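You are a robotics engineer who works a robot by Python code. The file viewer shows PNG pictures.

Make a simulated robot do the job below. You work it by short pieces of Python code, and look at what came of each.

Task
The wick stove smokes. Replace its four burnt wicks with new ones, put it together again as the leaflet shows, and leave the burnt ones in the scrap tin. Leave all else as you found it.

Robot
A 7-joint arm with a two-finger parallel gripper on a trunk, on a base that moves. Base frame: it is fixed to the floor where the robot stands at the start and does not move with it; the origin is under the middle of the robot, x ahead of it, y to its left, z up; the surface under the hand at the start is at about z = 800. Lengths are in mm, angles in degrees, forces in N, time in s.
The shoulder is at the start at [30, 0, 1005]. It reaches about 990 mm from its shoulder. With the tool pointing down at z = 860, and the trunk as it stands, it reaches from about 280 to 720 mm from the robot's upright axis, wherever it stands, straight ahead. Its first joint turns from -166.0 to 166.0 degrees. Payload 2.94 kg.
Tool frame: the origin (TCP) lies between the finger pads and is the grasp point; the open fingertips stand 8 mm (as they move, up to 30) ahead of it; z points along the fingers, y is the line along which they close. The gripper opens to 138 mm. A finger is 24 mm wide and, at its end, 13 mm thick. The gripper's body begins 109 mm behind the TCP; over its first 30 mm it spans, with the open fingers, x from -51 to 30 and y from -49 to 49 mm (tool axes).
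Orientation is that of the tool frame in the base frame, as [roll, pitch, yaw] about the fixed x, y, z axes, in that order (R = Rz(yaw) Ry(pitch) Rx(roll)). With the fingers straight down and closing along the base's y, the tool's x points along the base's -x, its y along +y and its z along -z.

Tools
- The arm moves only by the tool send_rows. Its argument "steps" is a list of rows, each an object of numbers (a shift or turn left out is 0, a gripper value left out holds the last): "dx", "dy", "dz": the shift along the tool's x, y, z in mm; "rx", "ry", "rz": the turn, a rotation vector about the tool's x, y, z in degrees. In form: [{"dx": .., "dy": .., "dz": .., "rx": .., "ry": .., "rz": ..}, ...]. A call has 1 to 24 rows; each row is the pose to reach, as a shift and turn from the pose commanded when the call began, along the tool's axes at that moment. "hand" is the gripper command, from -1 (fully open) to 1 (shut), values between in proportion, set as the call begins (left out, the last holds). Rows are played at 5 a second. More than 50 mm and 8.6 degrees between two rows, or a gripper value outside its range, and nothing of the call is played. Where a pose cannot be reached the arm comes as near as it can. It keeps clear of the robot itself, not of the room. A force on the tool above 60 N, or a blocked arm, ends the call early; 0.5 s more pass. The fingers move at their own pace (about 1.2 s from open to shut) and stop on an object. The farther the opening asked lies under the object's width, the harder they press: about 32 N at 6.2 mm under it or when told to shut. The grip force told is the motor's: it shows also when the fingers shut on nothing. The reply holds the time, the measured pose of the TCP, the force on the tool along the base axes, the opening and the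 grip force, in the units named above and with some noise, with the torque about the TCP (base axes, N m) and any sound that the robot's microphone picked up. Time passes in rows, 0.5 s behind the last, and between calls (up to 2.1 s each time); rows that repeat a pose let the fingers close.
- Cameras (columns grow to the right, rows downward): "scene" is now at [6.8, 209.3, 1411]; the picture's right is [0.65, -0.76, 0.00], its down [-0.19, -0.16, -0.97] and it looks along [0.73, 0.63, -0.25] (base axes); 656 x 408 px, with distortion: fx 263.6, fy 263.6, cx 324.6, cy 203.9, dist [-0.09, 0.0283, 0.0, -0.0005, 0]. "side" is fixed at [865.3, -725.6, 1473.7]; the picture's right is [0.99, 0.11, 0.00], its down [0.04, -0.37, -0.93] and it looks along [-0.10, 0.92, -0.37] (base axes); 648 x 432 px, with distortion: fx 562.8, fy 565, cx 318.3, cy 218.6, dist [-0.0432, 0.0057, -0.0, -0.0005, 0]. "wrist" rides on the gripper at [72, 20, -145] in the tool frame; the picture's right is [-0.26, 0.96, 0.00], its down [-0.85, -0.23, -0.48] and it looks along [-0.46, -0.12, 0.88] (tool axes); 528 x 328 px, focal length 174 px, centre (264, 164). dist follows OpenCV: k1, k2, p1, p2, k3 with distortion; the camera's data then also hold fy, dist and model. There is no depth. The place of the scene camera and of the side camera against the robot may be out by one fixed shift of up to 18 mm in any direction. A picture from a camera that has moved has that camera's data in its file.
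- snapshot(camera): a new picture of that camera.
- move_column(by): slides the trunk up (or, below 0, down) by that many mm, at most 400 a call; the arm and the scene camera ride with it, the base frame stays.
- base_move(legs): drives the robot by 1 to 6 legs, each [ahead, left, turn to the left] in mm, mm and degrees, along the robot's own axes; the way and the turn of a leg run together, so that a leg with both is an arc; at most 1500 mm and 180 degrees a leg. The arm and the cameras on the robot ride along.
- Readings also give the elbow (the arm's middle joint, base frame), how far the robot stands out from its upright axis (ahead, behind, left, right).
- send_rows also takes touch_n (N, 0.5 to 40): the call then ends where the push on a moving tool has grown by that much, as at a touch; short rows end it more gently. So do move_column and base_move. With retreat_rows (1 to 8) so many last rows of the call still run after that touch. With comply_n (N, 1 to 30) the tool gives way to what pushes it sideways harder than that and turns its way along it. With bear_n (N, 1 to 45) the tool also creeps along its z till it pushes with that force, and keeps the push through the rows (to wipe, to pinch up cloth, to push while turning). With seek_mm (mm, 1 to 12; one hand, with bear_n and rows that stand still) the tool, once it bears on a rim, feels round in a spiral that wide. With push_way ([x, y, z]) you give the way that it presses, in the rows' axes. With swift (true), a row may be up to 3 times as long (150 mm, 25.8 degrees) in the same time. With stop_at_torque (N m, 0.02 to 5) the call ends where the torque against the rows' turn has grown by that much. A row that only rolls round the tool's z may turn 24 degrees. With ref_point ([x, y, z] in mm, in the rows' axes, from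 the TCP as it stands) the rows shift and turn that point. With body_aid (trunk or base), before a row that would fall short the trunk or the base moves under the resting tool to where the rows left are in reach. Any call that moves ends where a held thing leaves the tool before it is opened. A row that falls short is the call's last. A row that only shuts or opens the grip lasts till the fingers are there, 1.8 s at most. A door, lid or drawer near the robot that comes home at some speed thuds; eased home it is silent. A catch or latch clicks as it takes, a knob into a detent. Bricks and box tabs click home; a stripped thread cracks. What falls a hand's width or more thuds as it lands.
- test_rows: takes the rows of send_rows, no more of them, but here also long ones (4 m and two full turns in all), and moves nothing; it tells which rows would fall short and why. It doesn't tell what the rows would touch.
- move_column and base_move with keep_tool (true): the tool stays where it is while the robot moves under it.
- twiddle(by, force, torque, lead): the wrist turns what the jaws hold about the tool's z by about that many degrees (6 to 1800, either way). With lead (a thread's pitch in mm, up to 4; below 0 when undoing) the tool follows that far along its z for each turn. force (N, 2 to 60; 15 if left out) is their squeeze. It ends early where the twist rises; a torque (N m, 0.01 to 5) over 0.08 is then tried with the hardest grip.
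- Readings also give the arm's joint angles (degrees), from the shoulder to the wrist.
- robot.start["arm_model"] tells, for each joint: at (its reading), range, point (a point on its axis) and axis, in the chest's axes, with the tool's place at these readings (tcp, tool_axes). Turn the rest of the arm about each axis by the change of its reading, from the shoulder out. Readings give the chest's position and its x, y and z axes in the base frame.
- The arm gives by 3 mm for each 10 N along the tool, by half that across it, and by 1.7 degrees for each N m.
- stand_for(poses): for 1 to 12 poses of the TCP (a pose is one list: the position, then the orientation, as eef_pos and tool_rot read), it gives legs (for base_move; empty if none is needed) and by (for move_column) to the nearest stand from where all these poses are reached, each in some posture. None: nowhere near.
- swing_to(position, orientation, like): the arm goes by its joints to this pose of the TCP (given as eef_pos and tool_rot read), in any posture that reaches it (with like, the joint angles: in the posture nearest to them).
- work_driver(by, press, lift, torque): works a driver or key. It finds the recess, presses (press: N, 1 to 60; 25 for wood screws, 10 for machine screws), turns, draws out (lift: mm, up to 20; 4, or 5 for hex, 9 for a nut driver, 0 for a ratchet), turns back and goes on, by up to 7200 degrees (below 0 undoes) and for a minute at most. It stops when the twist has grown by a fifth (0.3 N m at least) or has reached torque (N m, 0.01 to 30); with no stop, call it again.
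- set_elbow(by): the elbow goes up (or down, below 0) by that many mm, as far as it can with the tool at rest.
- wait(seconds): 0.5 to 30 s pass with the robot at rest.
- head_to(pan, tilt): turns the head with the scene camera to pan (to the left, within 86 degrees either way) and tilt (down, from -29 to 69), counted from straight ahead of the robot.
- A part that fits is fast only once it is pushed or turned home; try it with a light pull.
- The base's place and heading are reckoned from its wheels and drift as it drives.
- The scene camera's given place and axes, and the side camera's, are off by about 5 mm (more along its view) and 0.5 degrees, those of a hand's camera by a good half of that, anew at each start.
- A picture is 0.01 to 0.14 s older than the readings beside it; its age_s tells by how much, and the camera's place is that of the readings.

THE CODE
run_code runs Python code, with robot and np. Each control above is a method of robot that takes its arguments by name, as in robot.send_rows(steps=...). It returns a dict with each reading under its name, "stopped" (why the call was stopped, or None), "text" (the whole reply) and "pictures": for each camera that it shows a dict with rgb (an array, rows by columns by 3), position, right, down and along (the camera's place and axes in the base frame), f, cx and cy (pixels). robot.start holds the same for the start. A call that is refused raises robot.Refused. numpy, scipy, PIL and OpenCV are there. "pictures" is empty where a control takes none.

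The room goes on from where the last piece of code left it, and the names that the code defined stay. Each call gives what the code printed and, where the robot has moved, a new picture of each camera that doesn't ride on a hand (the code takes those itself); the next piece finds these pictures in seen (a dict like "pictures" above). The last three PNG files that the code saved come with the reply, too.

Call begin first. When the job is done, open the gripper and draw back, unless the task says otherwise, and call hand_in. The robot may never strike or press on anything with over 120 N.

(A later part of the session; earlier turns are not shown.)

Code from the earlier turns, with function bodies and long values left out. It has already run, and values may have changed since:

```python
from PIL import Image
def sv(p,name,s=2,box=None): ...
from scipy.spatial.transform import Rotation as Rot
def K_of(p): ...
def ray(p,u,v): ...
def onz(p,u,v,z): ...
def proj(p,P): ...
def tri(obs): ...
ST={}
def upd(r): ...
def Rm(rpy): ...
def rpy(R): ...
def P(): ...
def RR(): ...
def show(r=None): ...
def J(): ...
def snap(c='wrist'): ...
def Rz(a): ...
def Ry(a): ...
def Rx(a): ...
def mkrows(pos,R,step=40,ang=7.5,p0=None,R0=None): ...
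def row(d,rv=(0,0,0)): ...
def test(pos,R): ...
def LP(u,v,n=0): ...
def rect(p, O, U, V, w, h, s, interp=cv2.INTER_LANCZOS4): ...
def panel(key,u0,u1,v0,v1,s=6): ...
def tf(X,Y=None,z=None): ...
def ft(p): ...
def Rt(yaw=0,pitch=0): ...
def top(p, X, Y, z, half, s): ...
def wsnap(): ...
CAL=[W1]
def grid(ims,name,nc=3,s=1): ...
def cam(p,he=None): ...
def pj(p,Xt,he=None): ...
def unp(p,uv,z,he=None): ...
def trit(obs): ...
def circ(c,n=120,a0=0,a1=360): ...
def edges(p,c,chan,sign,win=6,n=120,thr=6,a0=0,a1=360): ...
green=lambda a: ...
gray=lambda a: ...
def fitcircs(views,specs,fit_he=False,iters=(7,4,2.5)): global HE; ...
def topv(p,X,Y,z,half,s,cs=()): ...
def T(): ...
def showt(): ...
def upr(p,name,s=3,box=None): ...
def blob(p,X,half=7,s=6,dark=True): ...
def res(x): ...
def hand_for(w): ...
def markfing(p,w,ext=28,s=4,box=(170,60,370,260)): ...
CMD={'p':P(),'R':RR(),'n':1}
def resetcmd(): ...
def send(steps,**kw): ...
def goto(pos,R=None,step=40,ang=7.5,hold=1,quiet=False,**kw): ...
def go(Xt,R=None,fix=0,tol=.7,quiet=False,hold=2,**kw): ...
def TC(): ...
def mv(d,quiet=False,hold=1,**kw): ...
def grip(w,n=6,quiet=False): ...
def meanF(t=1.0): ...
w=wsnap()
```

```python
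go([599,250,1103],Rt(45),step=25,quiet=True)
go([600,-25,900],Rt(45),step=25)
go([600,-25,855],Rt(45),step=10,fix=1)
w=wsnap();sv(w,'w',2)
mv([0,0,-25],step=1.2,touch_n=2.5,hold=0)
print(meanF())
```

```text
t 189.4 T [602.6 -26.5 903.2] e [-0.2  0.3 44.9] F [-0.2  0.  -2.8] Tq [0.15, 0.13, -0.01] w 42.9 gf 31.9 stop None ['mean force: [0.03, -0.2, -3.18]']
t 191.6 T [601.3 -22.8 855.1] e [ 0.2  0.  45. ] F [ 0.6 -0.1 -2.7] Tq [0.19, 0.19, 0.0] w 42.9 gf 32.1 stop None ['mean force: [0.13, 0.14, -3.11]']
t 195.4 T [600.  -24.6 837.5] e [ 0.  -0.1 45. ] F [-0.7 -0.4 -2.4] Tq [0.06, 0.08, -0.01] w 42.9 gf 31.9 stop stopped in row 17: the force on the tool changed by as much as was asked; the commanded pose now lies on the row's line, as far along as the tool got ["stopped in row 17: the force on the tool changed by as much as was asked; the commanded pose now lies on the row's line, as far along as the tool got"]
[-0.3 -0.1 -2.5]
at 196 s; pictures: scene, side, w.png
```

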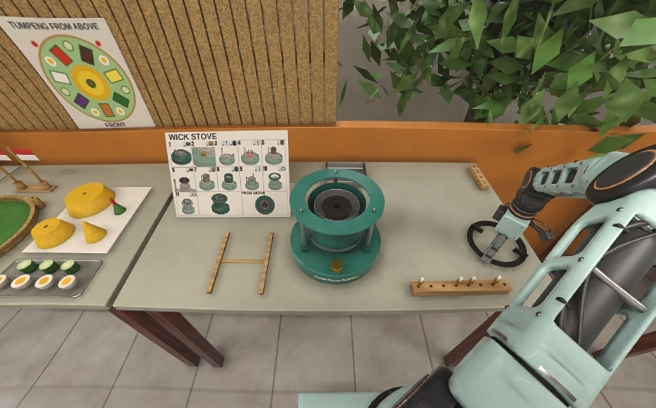

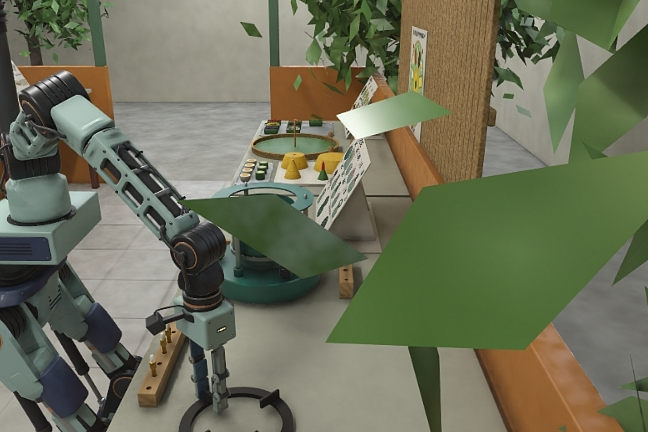

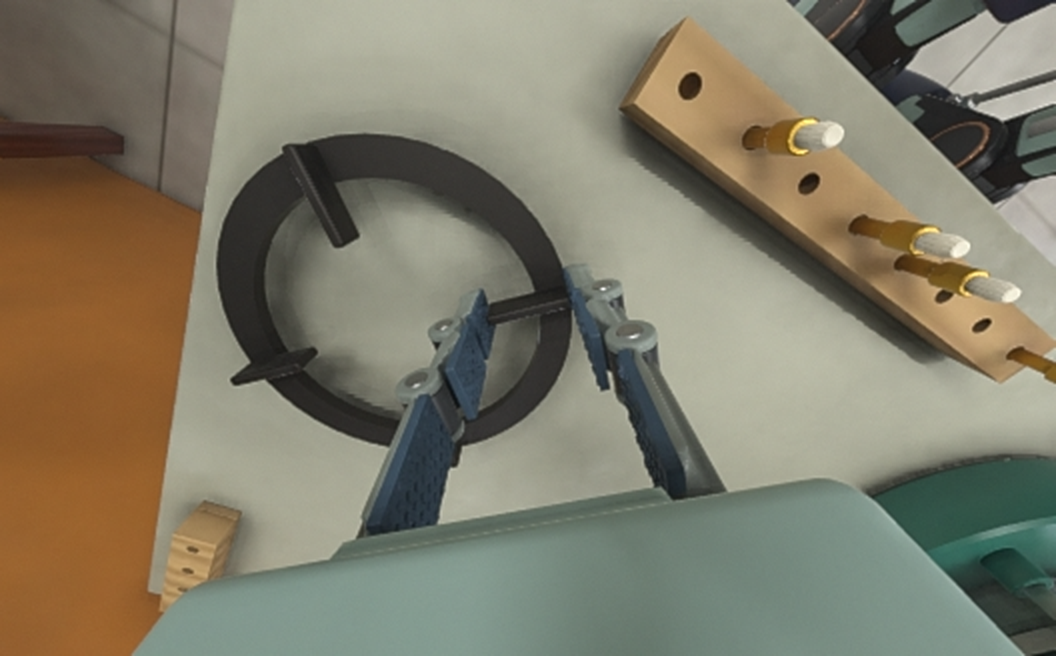

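```python
mv([0,0,-1],hold=3)
grip(58); TRIV_PARK=T().copy(); TRP=wsnap()
mv([0,0,60],step=15,quiet=True)
go([600,150,1120],Rt(0),quiet=True,hand=-1.0)
A=[]
for X,Y,z,yaw in [(650,463,1090,0),(690,500,1085,45),(640,440,1085,-60),(590,463,1085,-90)]:
    go([X,Y,z],Rt(yaw),quiet=True,hold=3,ang=8.4); A.append(wsnap())
cs=fitcircs(A,[([651.4,463.8,1018,126],green,-1),([651.4,463.8,1018,82],green,-1*-1)]);print(cs)
go([580,760,1085],Rt(0),quiet=True,hold=3,ang=8.4); H1=wsnap()
grid([topv(p,651.4,463.8,1018,135,2.5,cs) for p in A],'a',2)
Image.fromarray(topv(H1,600,760,810,200,2.5)).save('b.png')
```

```text
t 197.3 T [599.7 -24.7 837.4] e [ 0.  -0.1 45. ] F [0.3 0.1 3.9] Tq [0.18, 0.13, -0.01] w 42.9 gf 32.1 stop None ['mean force: [0.81, -0.13, 1.44]']
t 199.3 T [599.6 -24.5 837.4] e [ 0.  -0.1 45. ] F [-1.3 -0.7  0. ] Tq [0.01, 0.02, 0.04] w 58.5 gf 0.0 stop None ['mean force: [0.0, 0.19, -0.14]']
med res 0.64 732
[array([ 650.2,  464.3, 1021.6,  124.1]), array([ 650.3,  463.3, 1016.3,   85.4])]
at 216 s; pictures: scene, side, a.png, b.png
```

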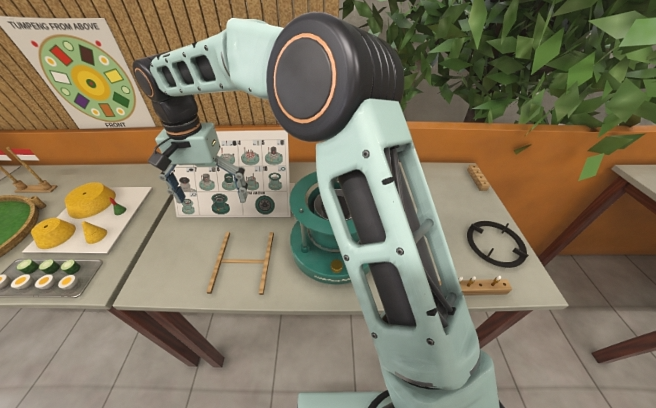

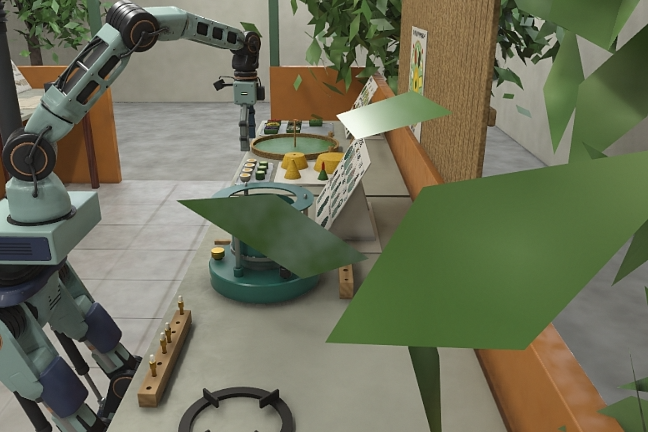

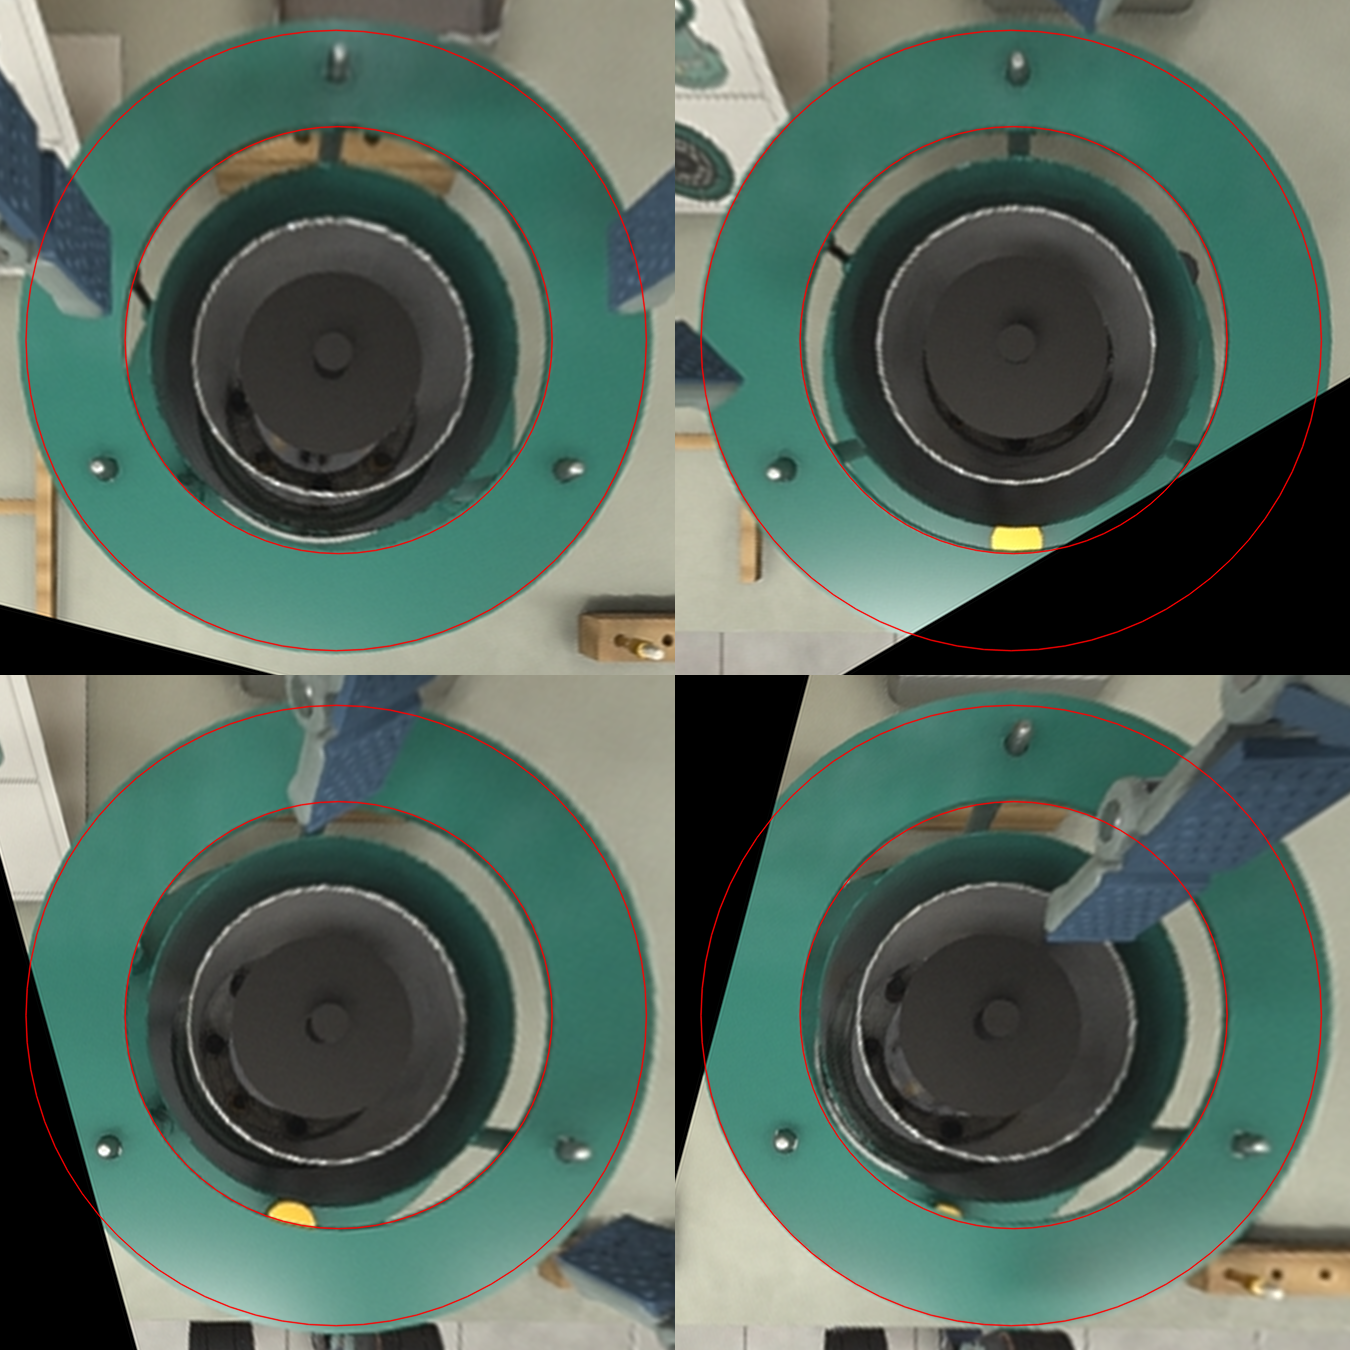

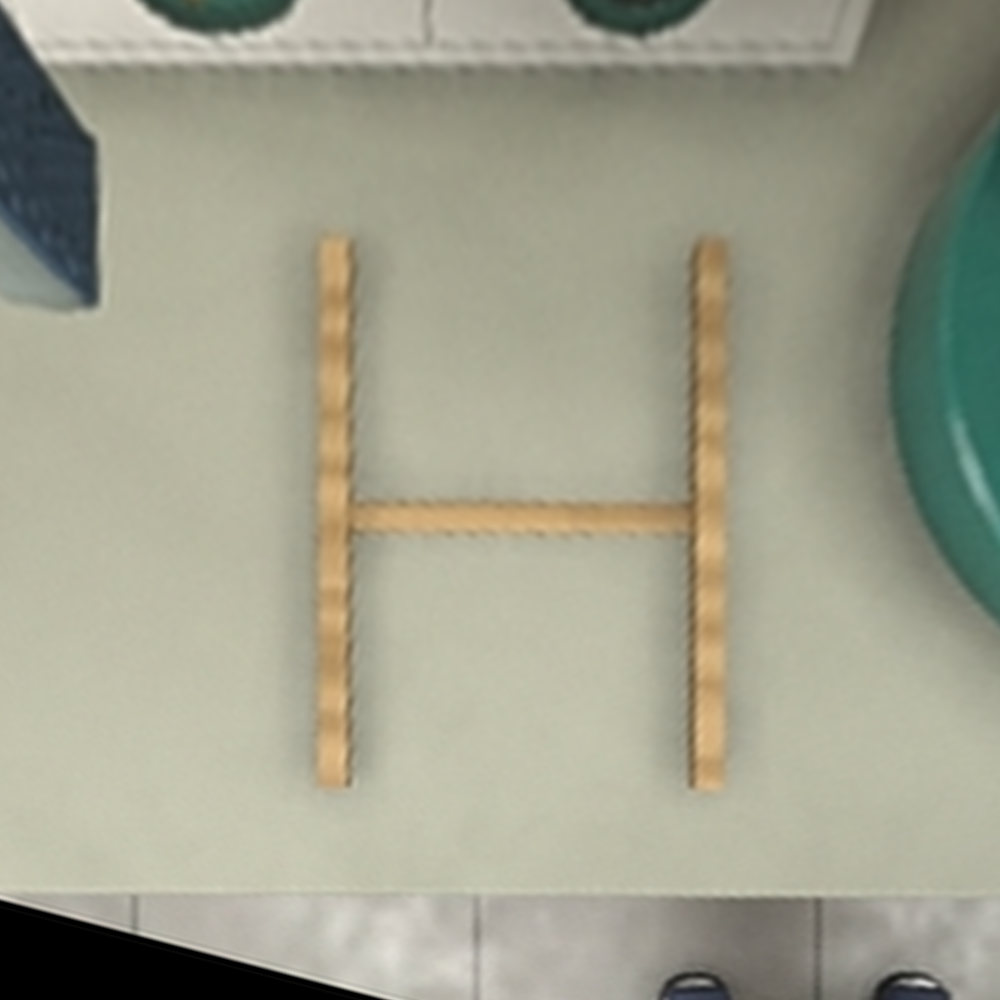

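```python
AV=A
print(fitcircs(AV,[([651,464,990,62],gray,0)],iters=(4,3,2)))
for z in (985,995,1005): print(z,fitcircs(AV+CAL[:0],[([651,464,z,72.5*(1232-z)/214],gray,1)],iters=(3,2,2)))
go([545.4,463.8,1100],Rt(45),quiet=True,ang=8.4)
go([545.4,463.8,1085],Rt(90),quiet=True,ang=8.4,hand=hand_for(54))
go([545.4,463.8,1060],Rt(90),fix=2,step=8)
w=wsnap();sv(w,'w',3)
```

```text
med res 0.59 452
[array([650.1, 464.1, 995.5,  60.4])]
med res 0.59 372
985 [array([ 650.4,  463.6, 1003.4,   78.9])]
med res 0.62 385
995 [array([ 649.9,  463.9, 1006.4,   77.7])]
med res 0.61 376
1005 [array([ 650.1,  463.8, 1006.6,   77.6])]
t 222.2 T [ 542.9  463.7 1059.9] e [ 0.   0.1 89.9] F [-0.1 -0.2  0.1] Tq [-0.02, -0.01, -0.02] w 53.6 gf 0.0 stop None ['mean force: [0.15, -0.09, -0.16]']
at 222 s; pictures: scene, side, w.png
```

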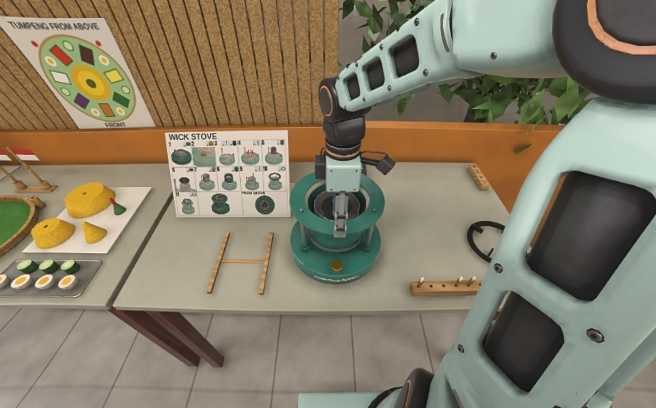

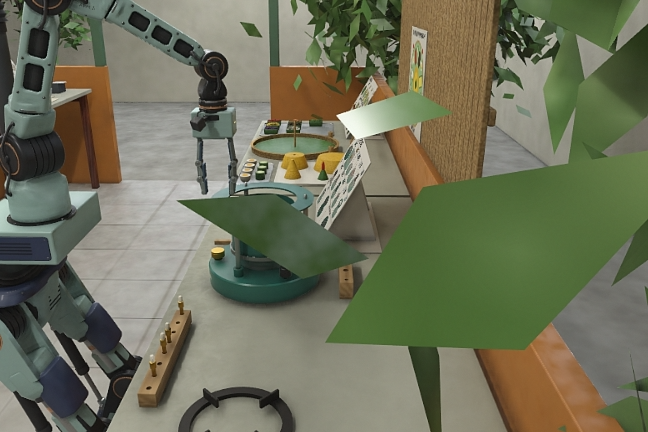

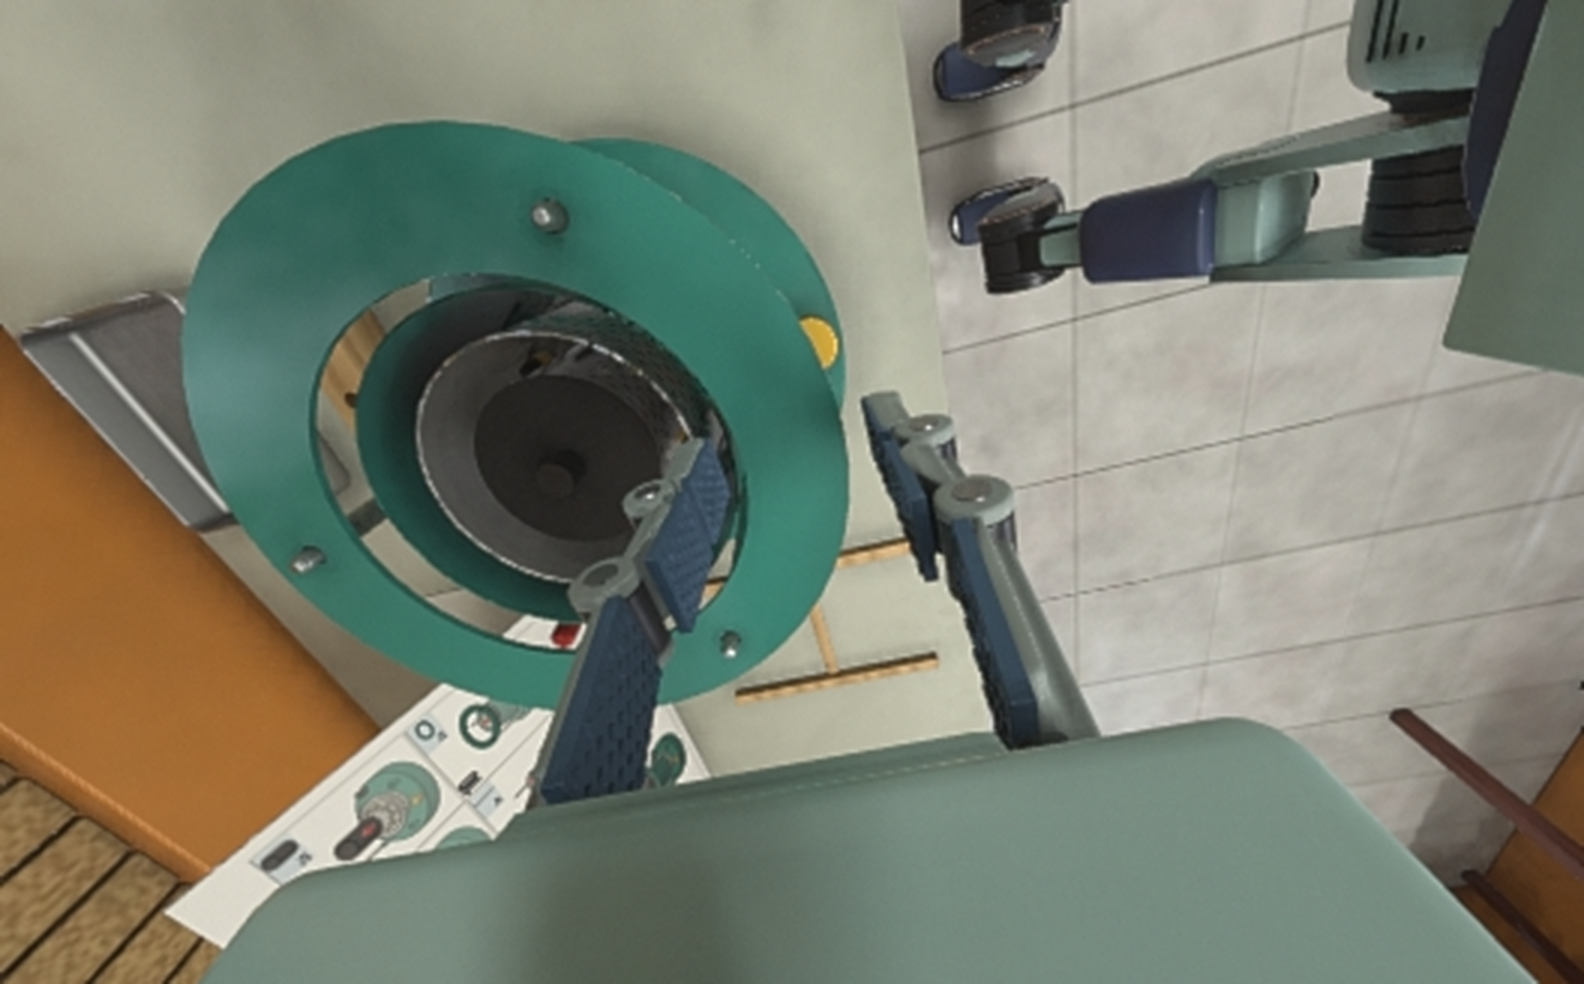

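```python
def settle(Xt,R=None,tol=.6,n=8,ztol=1.0,**kw):
    Xt=np.array(Xt,float); R=CMD['R'] if R is None else R; log=[]
    for i in range(n):
        e=Xt-T(); log.append(np.round(e,1).tolist())
        if np.linalg.norm(e[:2])<tol and abs(e[2])<ztol and Rot.from_matrix(RR().T@R).magnitude()<np.radians(.3): break
        r=goto(tf(Xt+.3*e),R,hold=1,**kw)
        if r['stopped']: break
    print('settle',log); showt()
go([545,463.8,1050],Rt(90),step=3,touch_n=3)
go([545,463.8,1038],Rt(90),step=2,touch_n=3)
if not ST['stopped']: settle([545,463.8,1038],Rt(90),touch_n=3)
w=wsnap();sv(w,'w',4,(130,40,400,260))
```

```text
t 223.6 T [ 545.   463.9 1049.2] e [ 0.   0.1 89.9] F [-1.1 -0.8 -0.7] Tq [-0.04, -0.05, 0.0] w 53.6 gf 0.1 stop None ['mean force: [-0.04, -0.17, 0.12]']
t 225.4 T [ 545.9  464.6 1037.5] e [ 0.   0.1 89.9] F [ 1.  -0.3 -0.1] Tq [-0.0, -0.04, 0.01] w 53.6 gf 0.1 stop None ['mean force: [0.31, 0.49, -0.08]']
settle [[-0.9, -0.8, 0.5], [-0.8, -0.8, 0.4], [0.6, 0.0, -1.0], [-1.6, -0.2, 1.1], [0.2, -0.1, -0.9]]
t 228.1 T [ 544.8  463.9 1038.9] e [-0.  -0.1 90.2] F [0.  0.2 0.3] Tq [0.03, -0.03, -0.04] w 53.6 gf 0.0 stop None []
at 228 s; pictures: scene, side, w.png
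```

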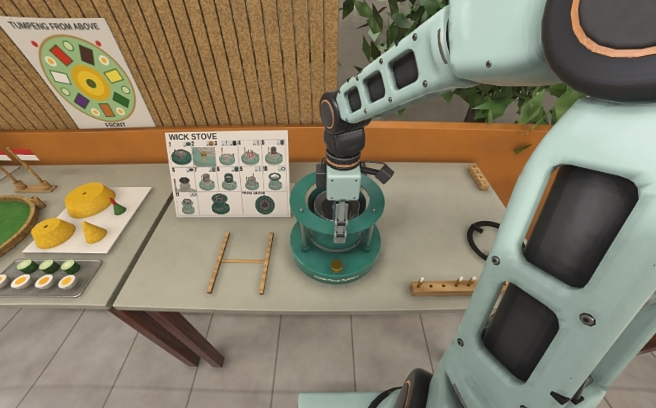

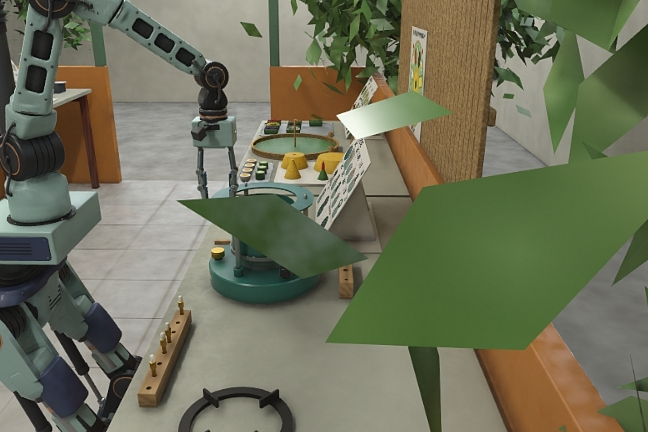

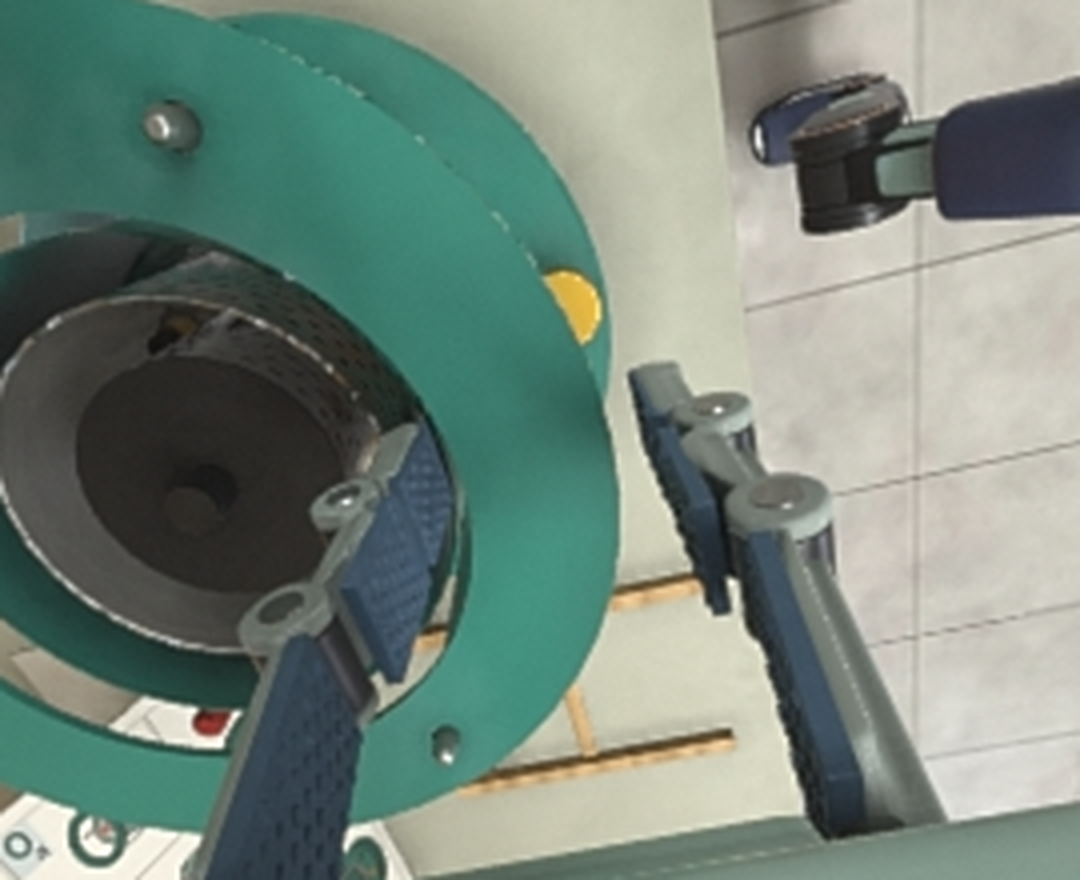

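```python
RING_W0=wsnap()
grip(44,quiet=True);grip(0); RING_PICK=T().copy(); RING_R=RR().copy(); RING_W1=wsnap()
mv([0,0,4],step=1,hold=4,touch_n=8)
w=wsnap();grid([RING_W1,w],'w',1,2.2)
```

```text
t 231.8 T [ 546.8  463.1 1038.6] e [-0.1 -0.3 89.9] F [ 2.6 -0.7  0. ] Tq [0.04, -0.21, -0.11] w 36.9 gf 32.4 stop None ['mean force: [2.08, 0.0, -0.02]']
t 233.8 T [ 547.   462.9 1040.7] e [ 0.3 -0.2 90. ] F [ 6.1  0.4 -3.7] Tq [-0.01, 0.22, -0.03] w 36.9 gf 31.9 stop None ['mean force: [6.51, 0.82, -3.69]']
at 234 s; pictures: scene, side, w.png
```

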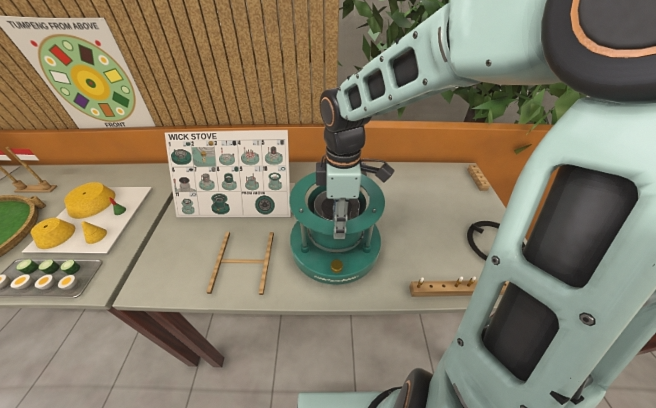

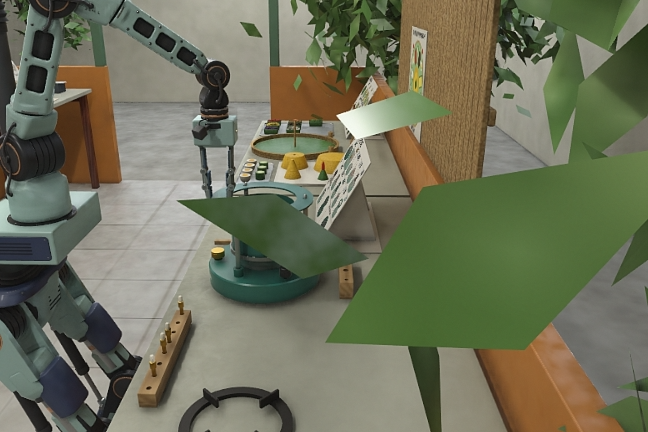

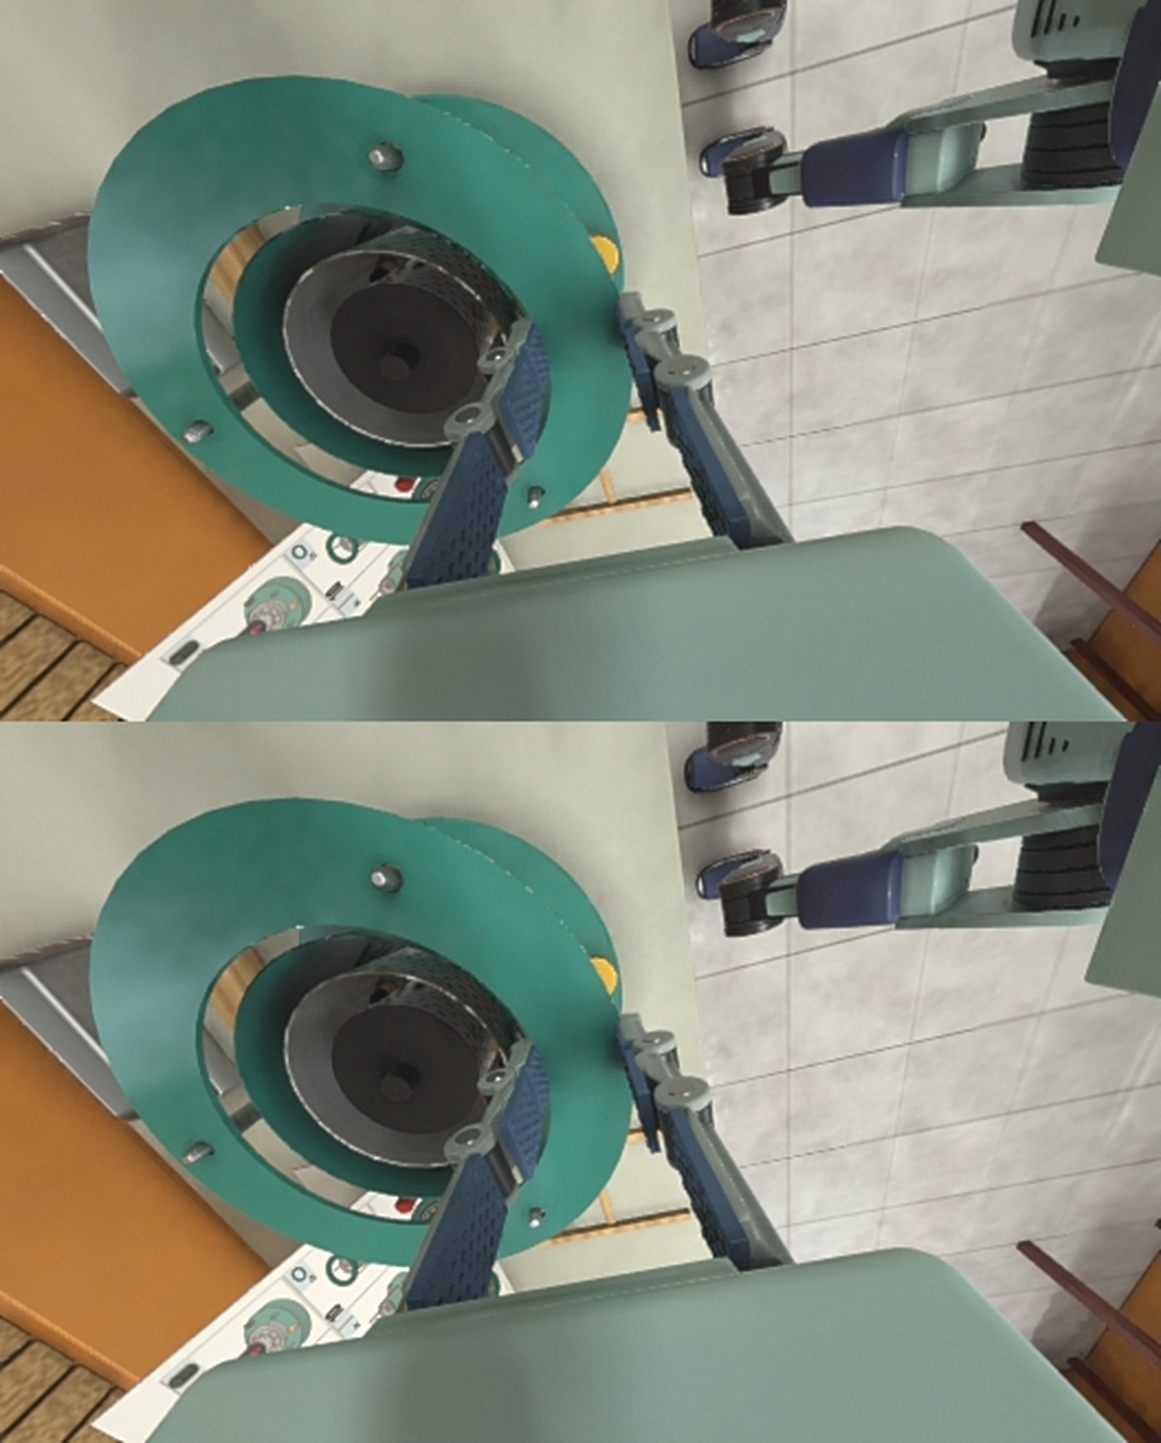

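```python
print(TC())
mv([2.5,0,0],hold=4)
print(TC())
```

```text
[ 545.2  463.6 1042. ]
t 234.9 T [ 546.9  464.1 1041.1] e [ 0.3 -0.3 90. ] F [-0.5  0.3 -1.9] Tq [0.03, 0.22, 0.01] w 36.9 gf 32.0 stop None ['mean force: [0.08, -0.07, -2.36]']
[ 547.5  463.7 1041.8]
at 235 s; pictures: scene, side
```

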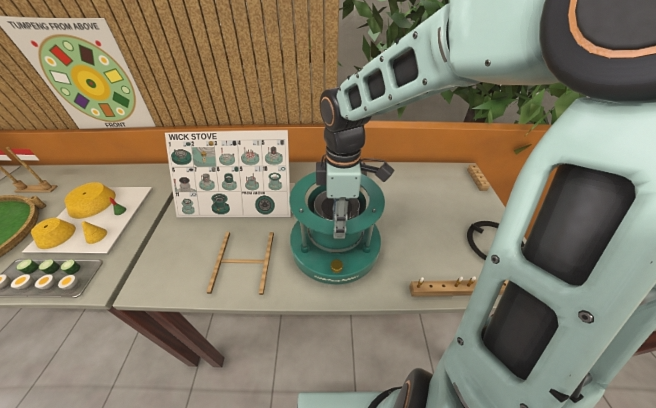

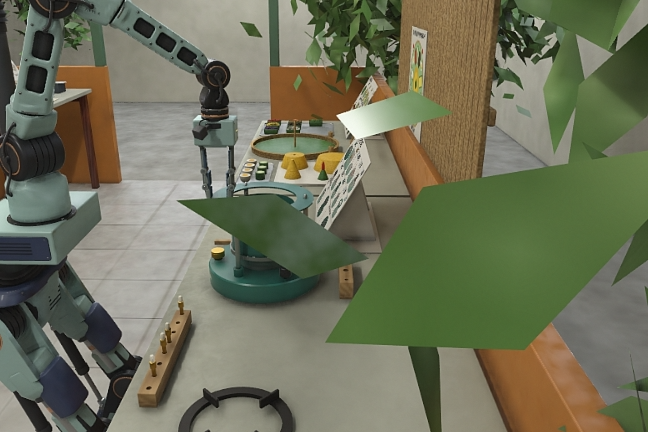

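```python
RING_FREE=T().copy(); RW=[wsnap()]
mv([0,0,8],step=1,hold=3,touch_n=4); RW.append(wsnap())
if not ST['stopped']:
    mv([0,0,8],step=1,hold=3,touch_n=4); RW.append(wsnap())
grid([p['rgb'][20:270,20:320] for p in RW],'w',3,1.8)
```

```text
t 237.5 T [ 547.2  463.7 1049.5] e [ 0.5 -0.3 89.9] F [ 0.3  0.4 -2.4] Tq [-0.01, 0.25, -0.02] w 36.9 gf 32.0 stop None ['mean force: [0.3, 0.2, -2.67]']
t 240.1 T [ 546.   463.1 1057. ] e [ 0.5 -0.2 90.1] F [-0.4 -0.6 -1.9] Tq [0.01, 0.31, -0.01] w 36.4 gf 32.2 stop None ['mean force: [-0.18, 0.14, -2.92]']
at 240 s; pictures: scene, side, w.png
```

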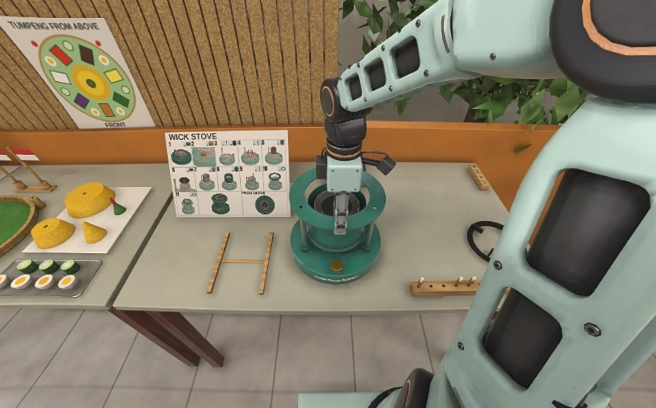

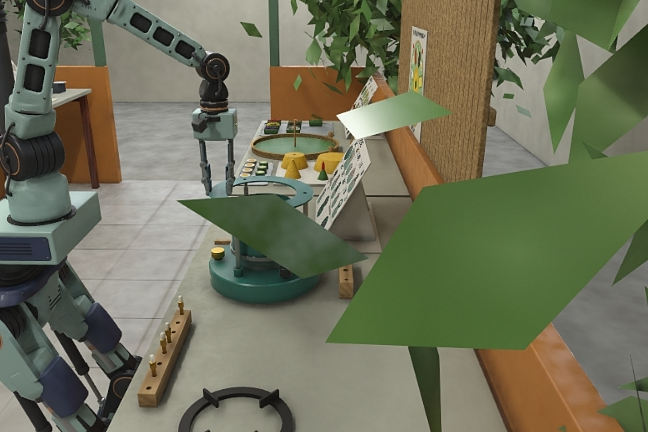

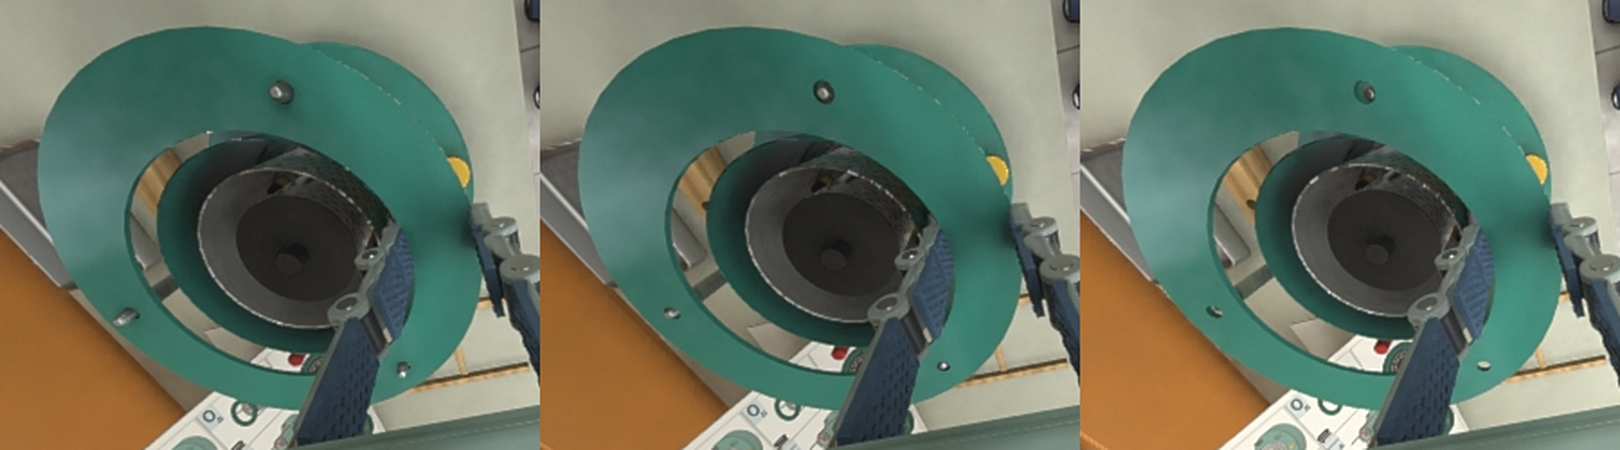

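```python
mv([0,0,28],step=5,hold=1); RW.append(wsnap())
go([491,753,1085],Rt(90),step=20)
RW.append(wsnap())
go([491,753,865],Rt(90),step=15)
RW.append(wsnap())
grid([p['rgb'][20:270,20:320] for p in RW[2:]],'w',2,2)
```

```text
t 241.7 T [ 548.5  462.4 1085.8] e [ 0.1 -0.3 90.1] F [-0.5 -0.8 -3. ] Tq [0.02, 0.29, 0.0] w 36.4 gf 31.8 stop None []
t 245.3 T [ 490.   752.7 1084.1] e [ 0.1 -0.3 90.1] F [ 0.   0.2 -2.5] Tq [-0.02, 0.29, -0.02] w 36.4 gf 32.3 stop None ['mean force: [-0.08, 0.51, -2.97]']
t 248.8 T [493.1 752.  866.2] e [-0.4  0.2 90.1] F [-0.4 -0.6 -3.5] Tq [0.02, 0.29, 0.02] w 36.4 gf 31.4 stop None ['mean force: [0.19, 0.29, -3.12]']
at 249 s; pictures: scene, side, w.png
```

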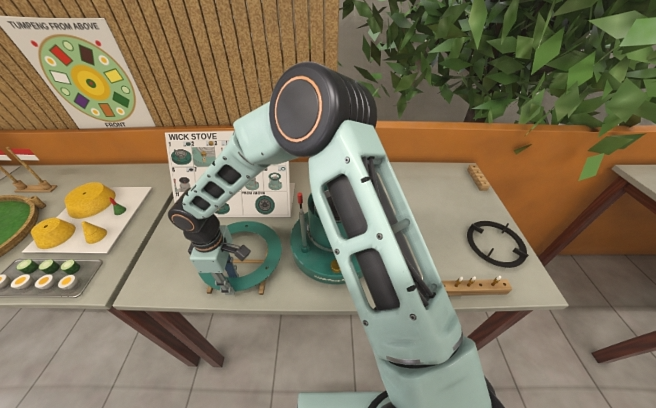

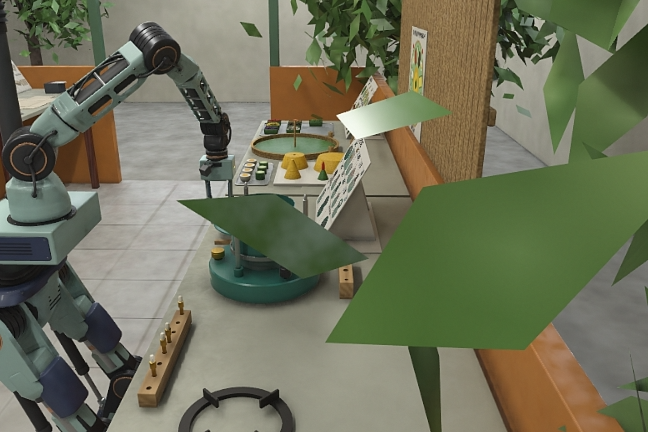

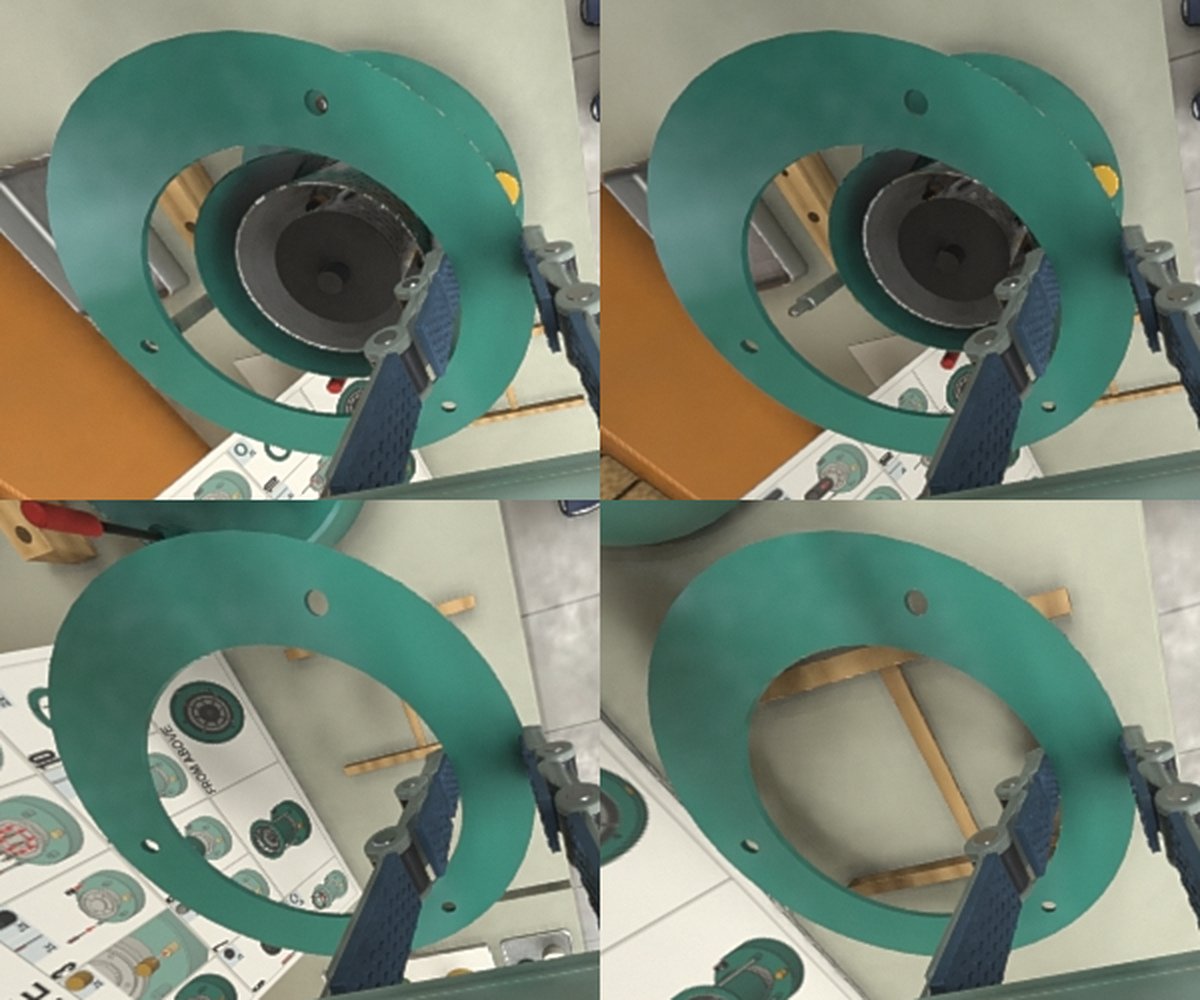

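```python
go([491,752,848],Rt(90),step=4,touch_n=2)
mv([0,0,-20],step=1,touch_n=3.5,hold=0)
print(meanF())
```

```text
t 250.4 T [489.3 752.5 847.8] e [-0.3  0.2 90. ] F [-0.5  0.3 -3.9] Tq [0.0, 0.3, 0.01] w 36.4 gf 31.3 stop None ['mean force: [-0.25, 0.02, -2.53]']
t 254.2 T [491.1 753.3 837.4] e [-0.7  0.3 90. ] F [-0.9  0.1 -1.1] Tq [-0.1, -0.09, -0.02] w 36.4 gf 31.7 stop stopped in row 16: the force on the tool changed by as much as was asked; the commanded pose now lies on the row's line, as far along as the tool got ["stopped in row 16: the force on the tool changed by as much as was asked; the commanded pose now lies on the row's line, as far along as the tool got"]
[-0.1 -0.4 -1.6]
at 255 s; pictures: scene, side
```

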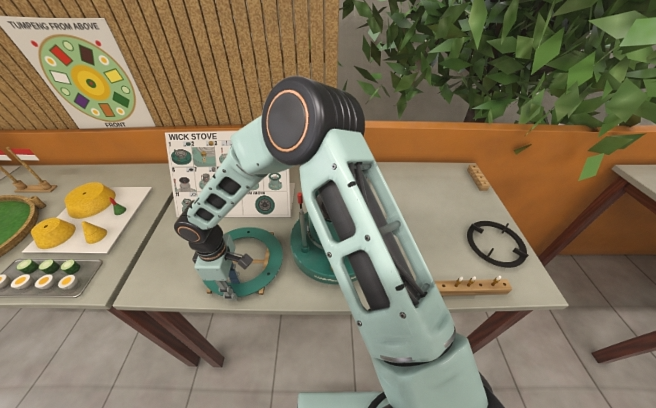

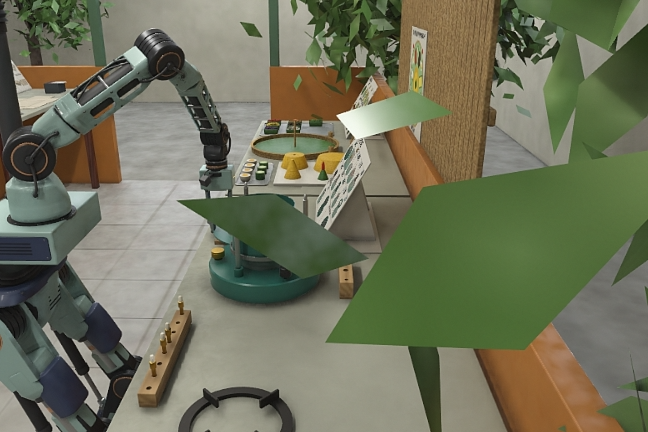

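```python
RING_PARK=T().copy(); RPW=wsnap()
grip(54); RPW2=wsnap()
mv([0,0,40],step=8,quiet=True)
go([520,740,1100],Rt(45),quiet=True,hand=-1.0,ang=8.4)
A=[]
for X,Y,z,yaw in [(690,500,1085,45),(640,440,1085,-60),(590,463,1085,0),(650,463,1075,120),(650,463,1075,0)]:
    go([X,Y,z],Rt(yaw),quiet=True,hold=3,ang=8.4); A.append(wsnap())
grid([topv(p,651,463.8,1004,140,2) for p in A],'a',3)
sv(A[2],'w',3)
```

```text
t 256.8 T [490.2 751.5 835.8] e [ 0.   0.3 90. ] F [0.  0.4 1.1] Tq [0.01, -0.03, -0.02] w 54.0 gf 0.0 stop None ['mean force: [-0.03, 0.07, -0.29]']
at 275 s; pictures: scene, side, a.png, w.png
```

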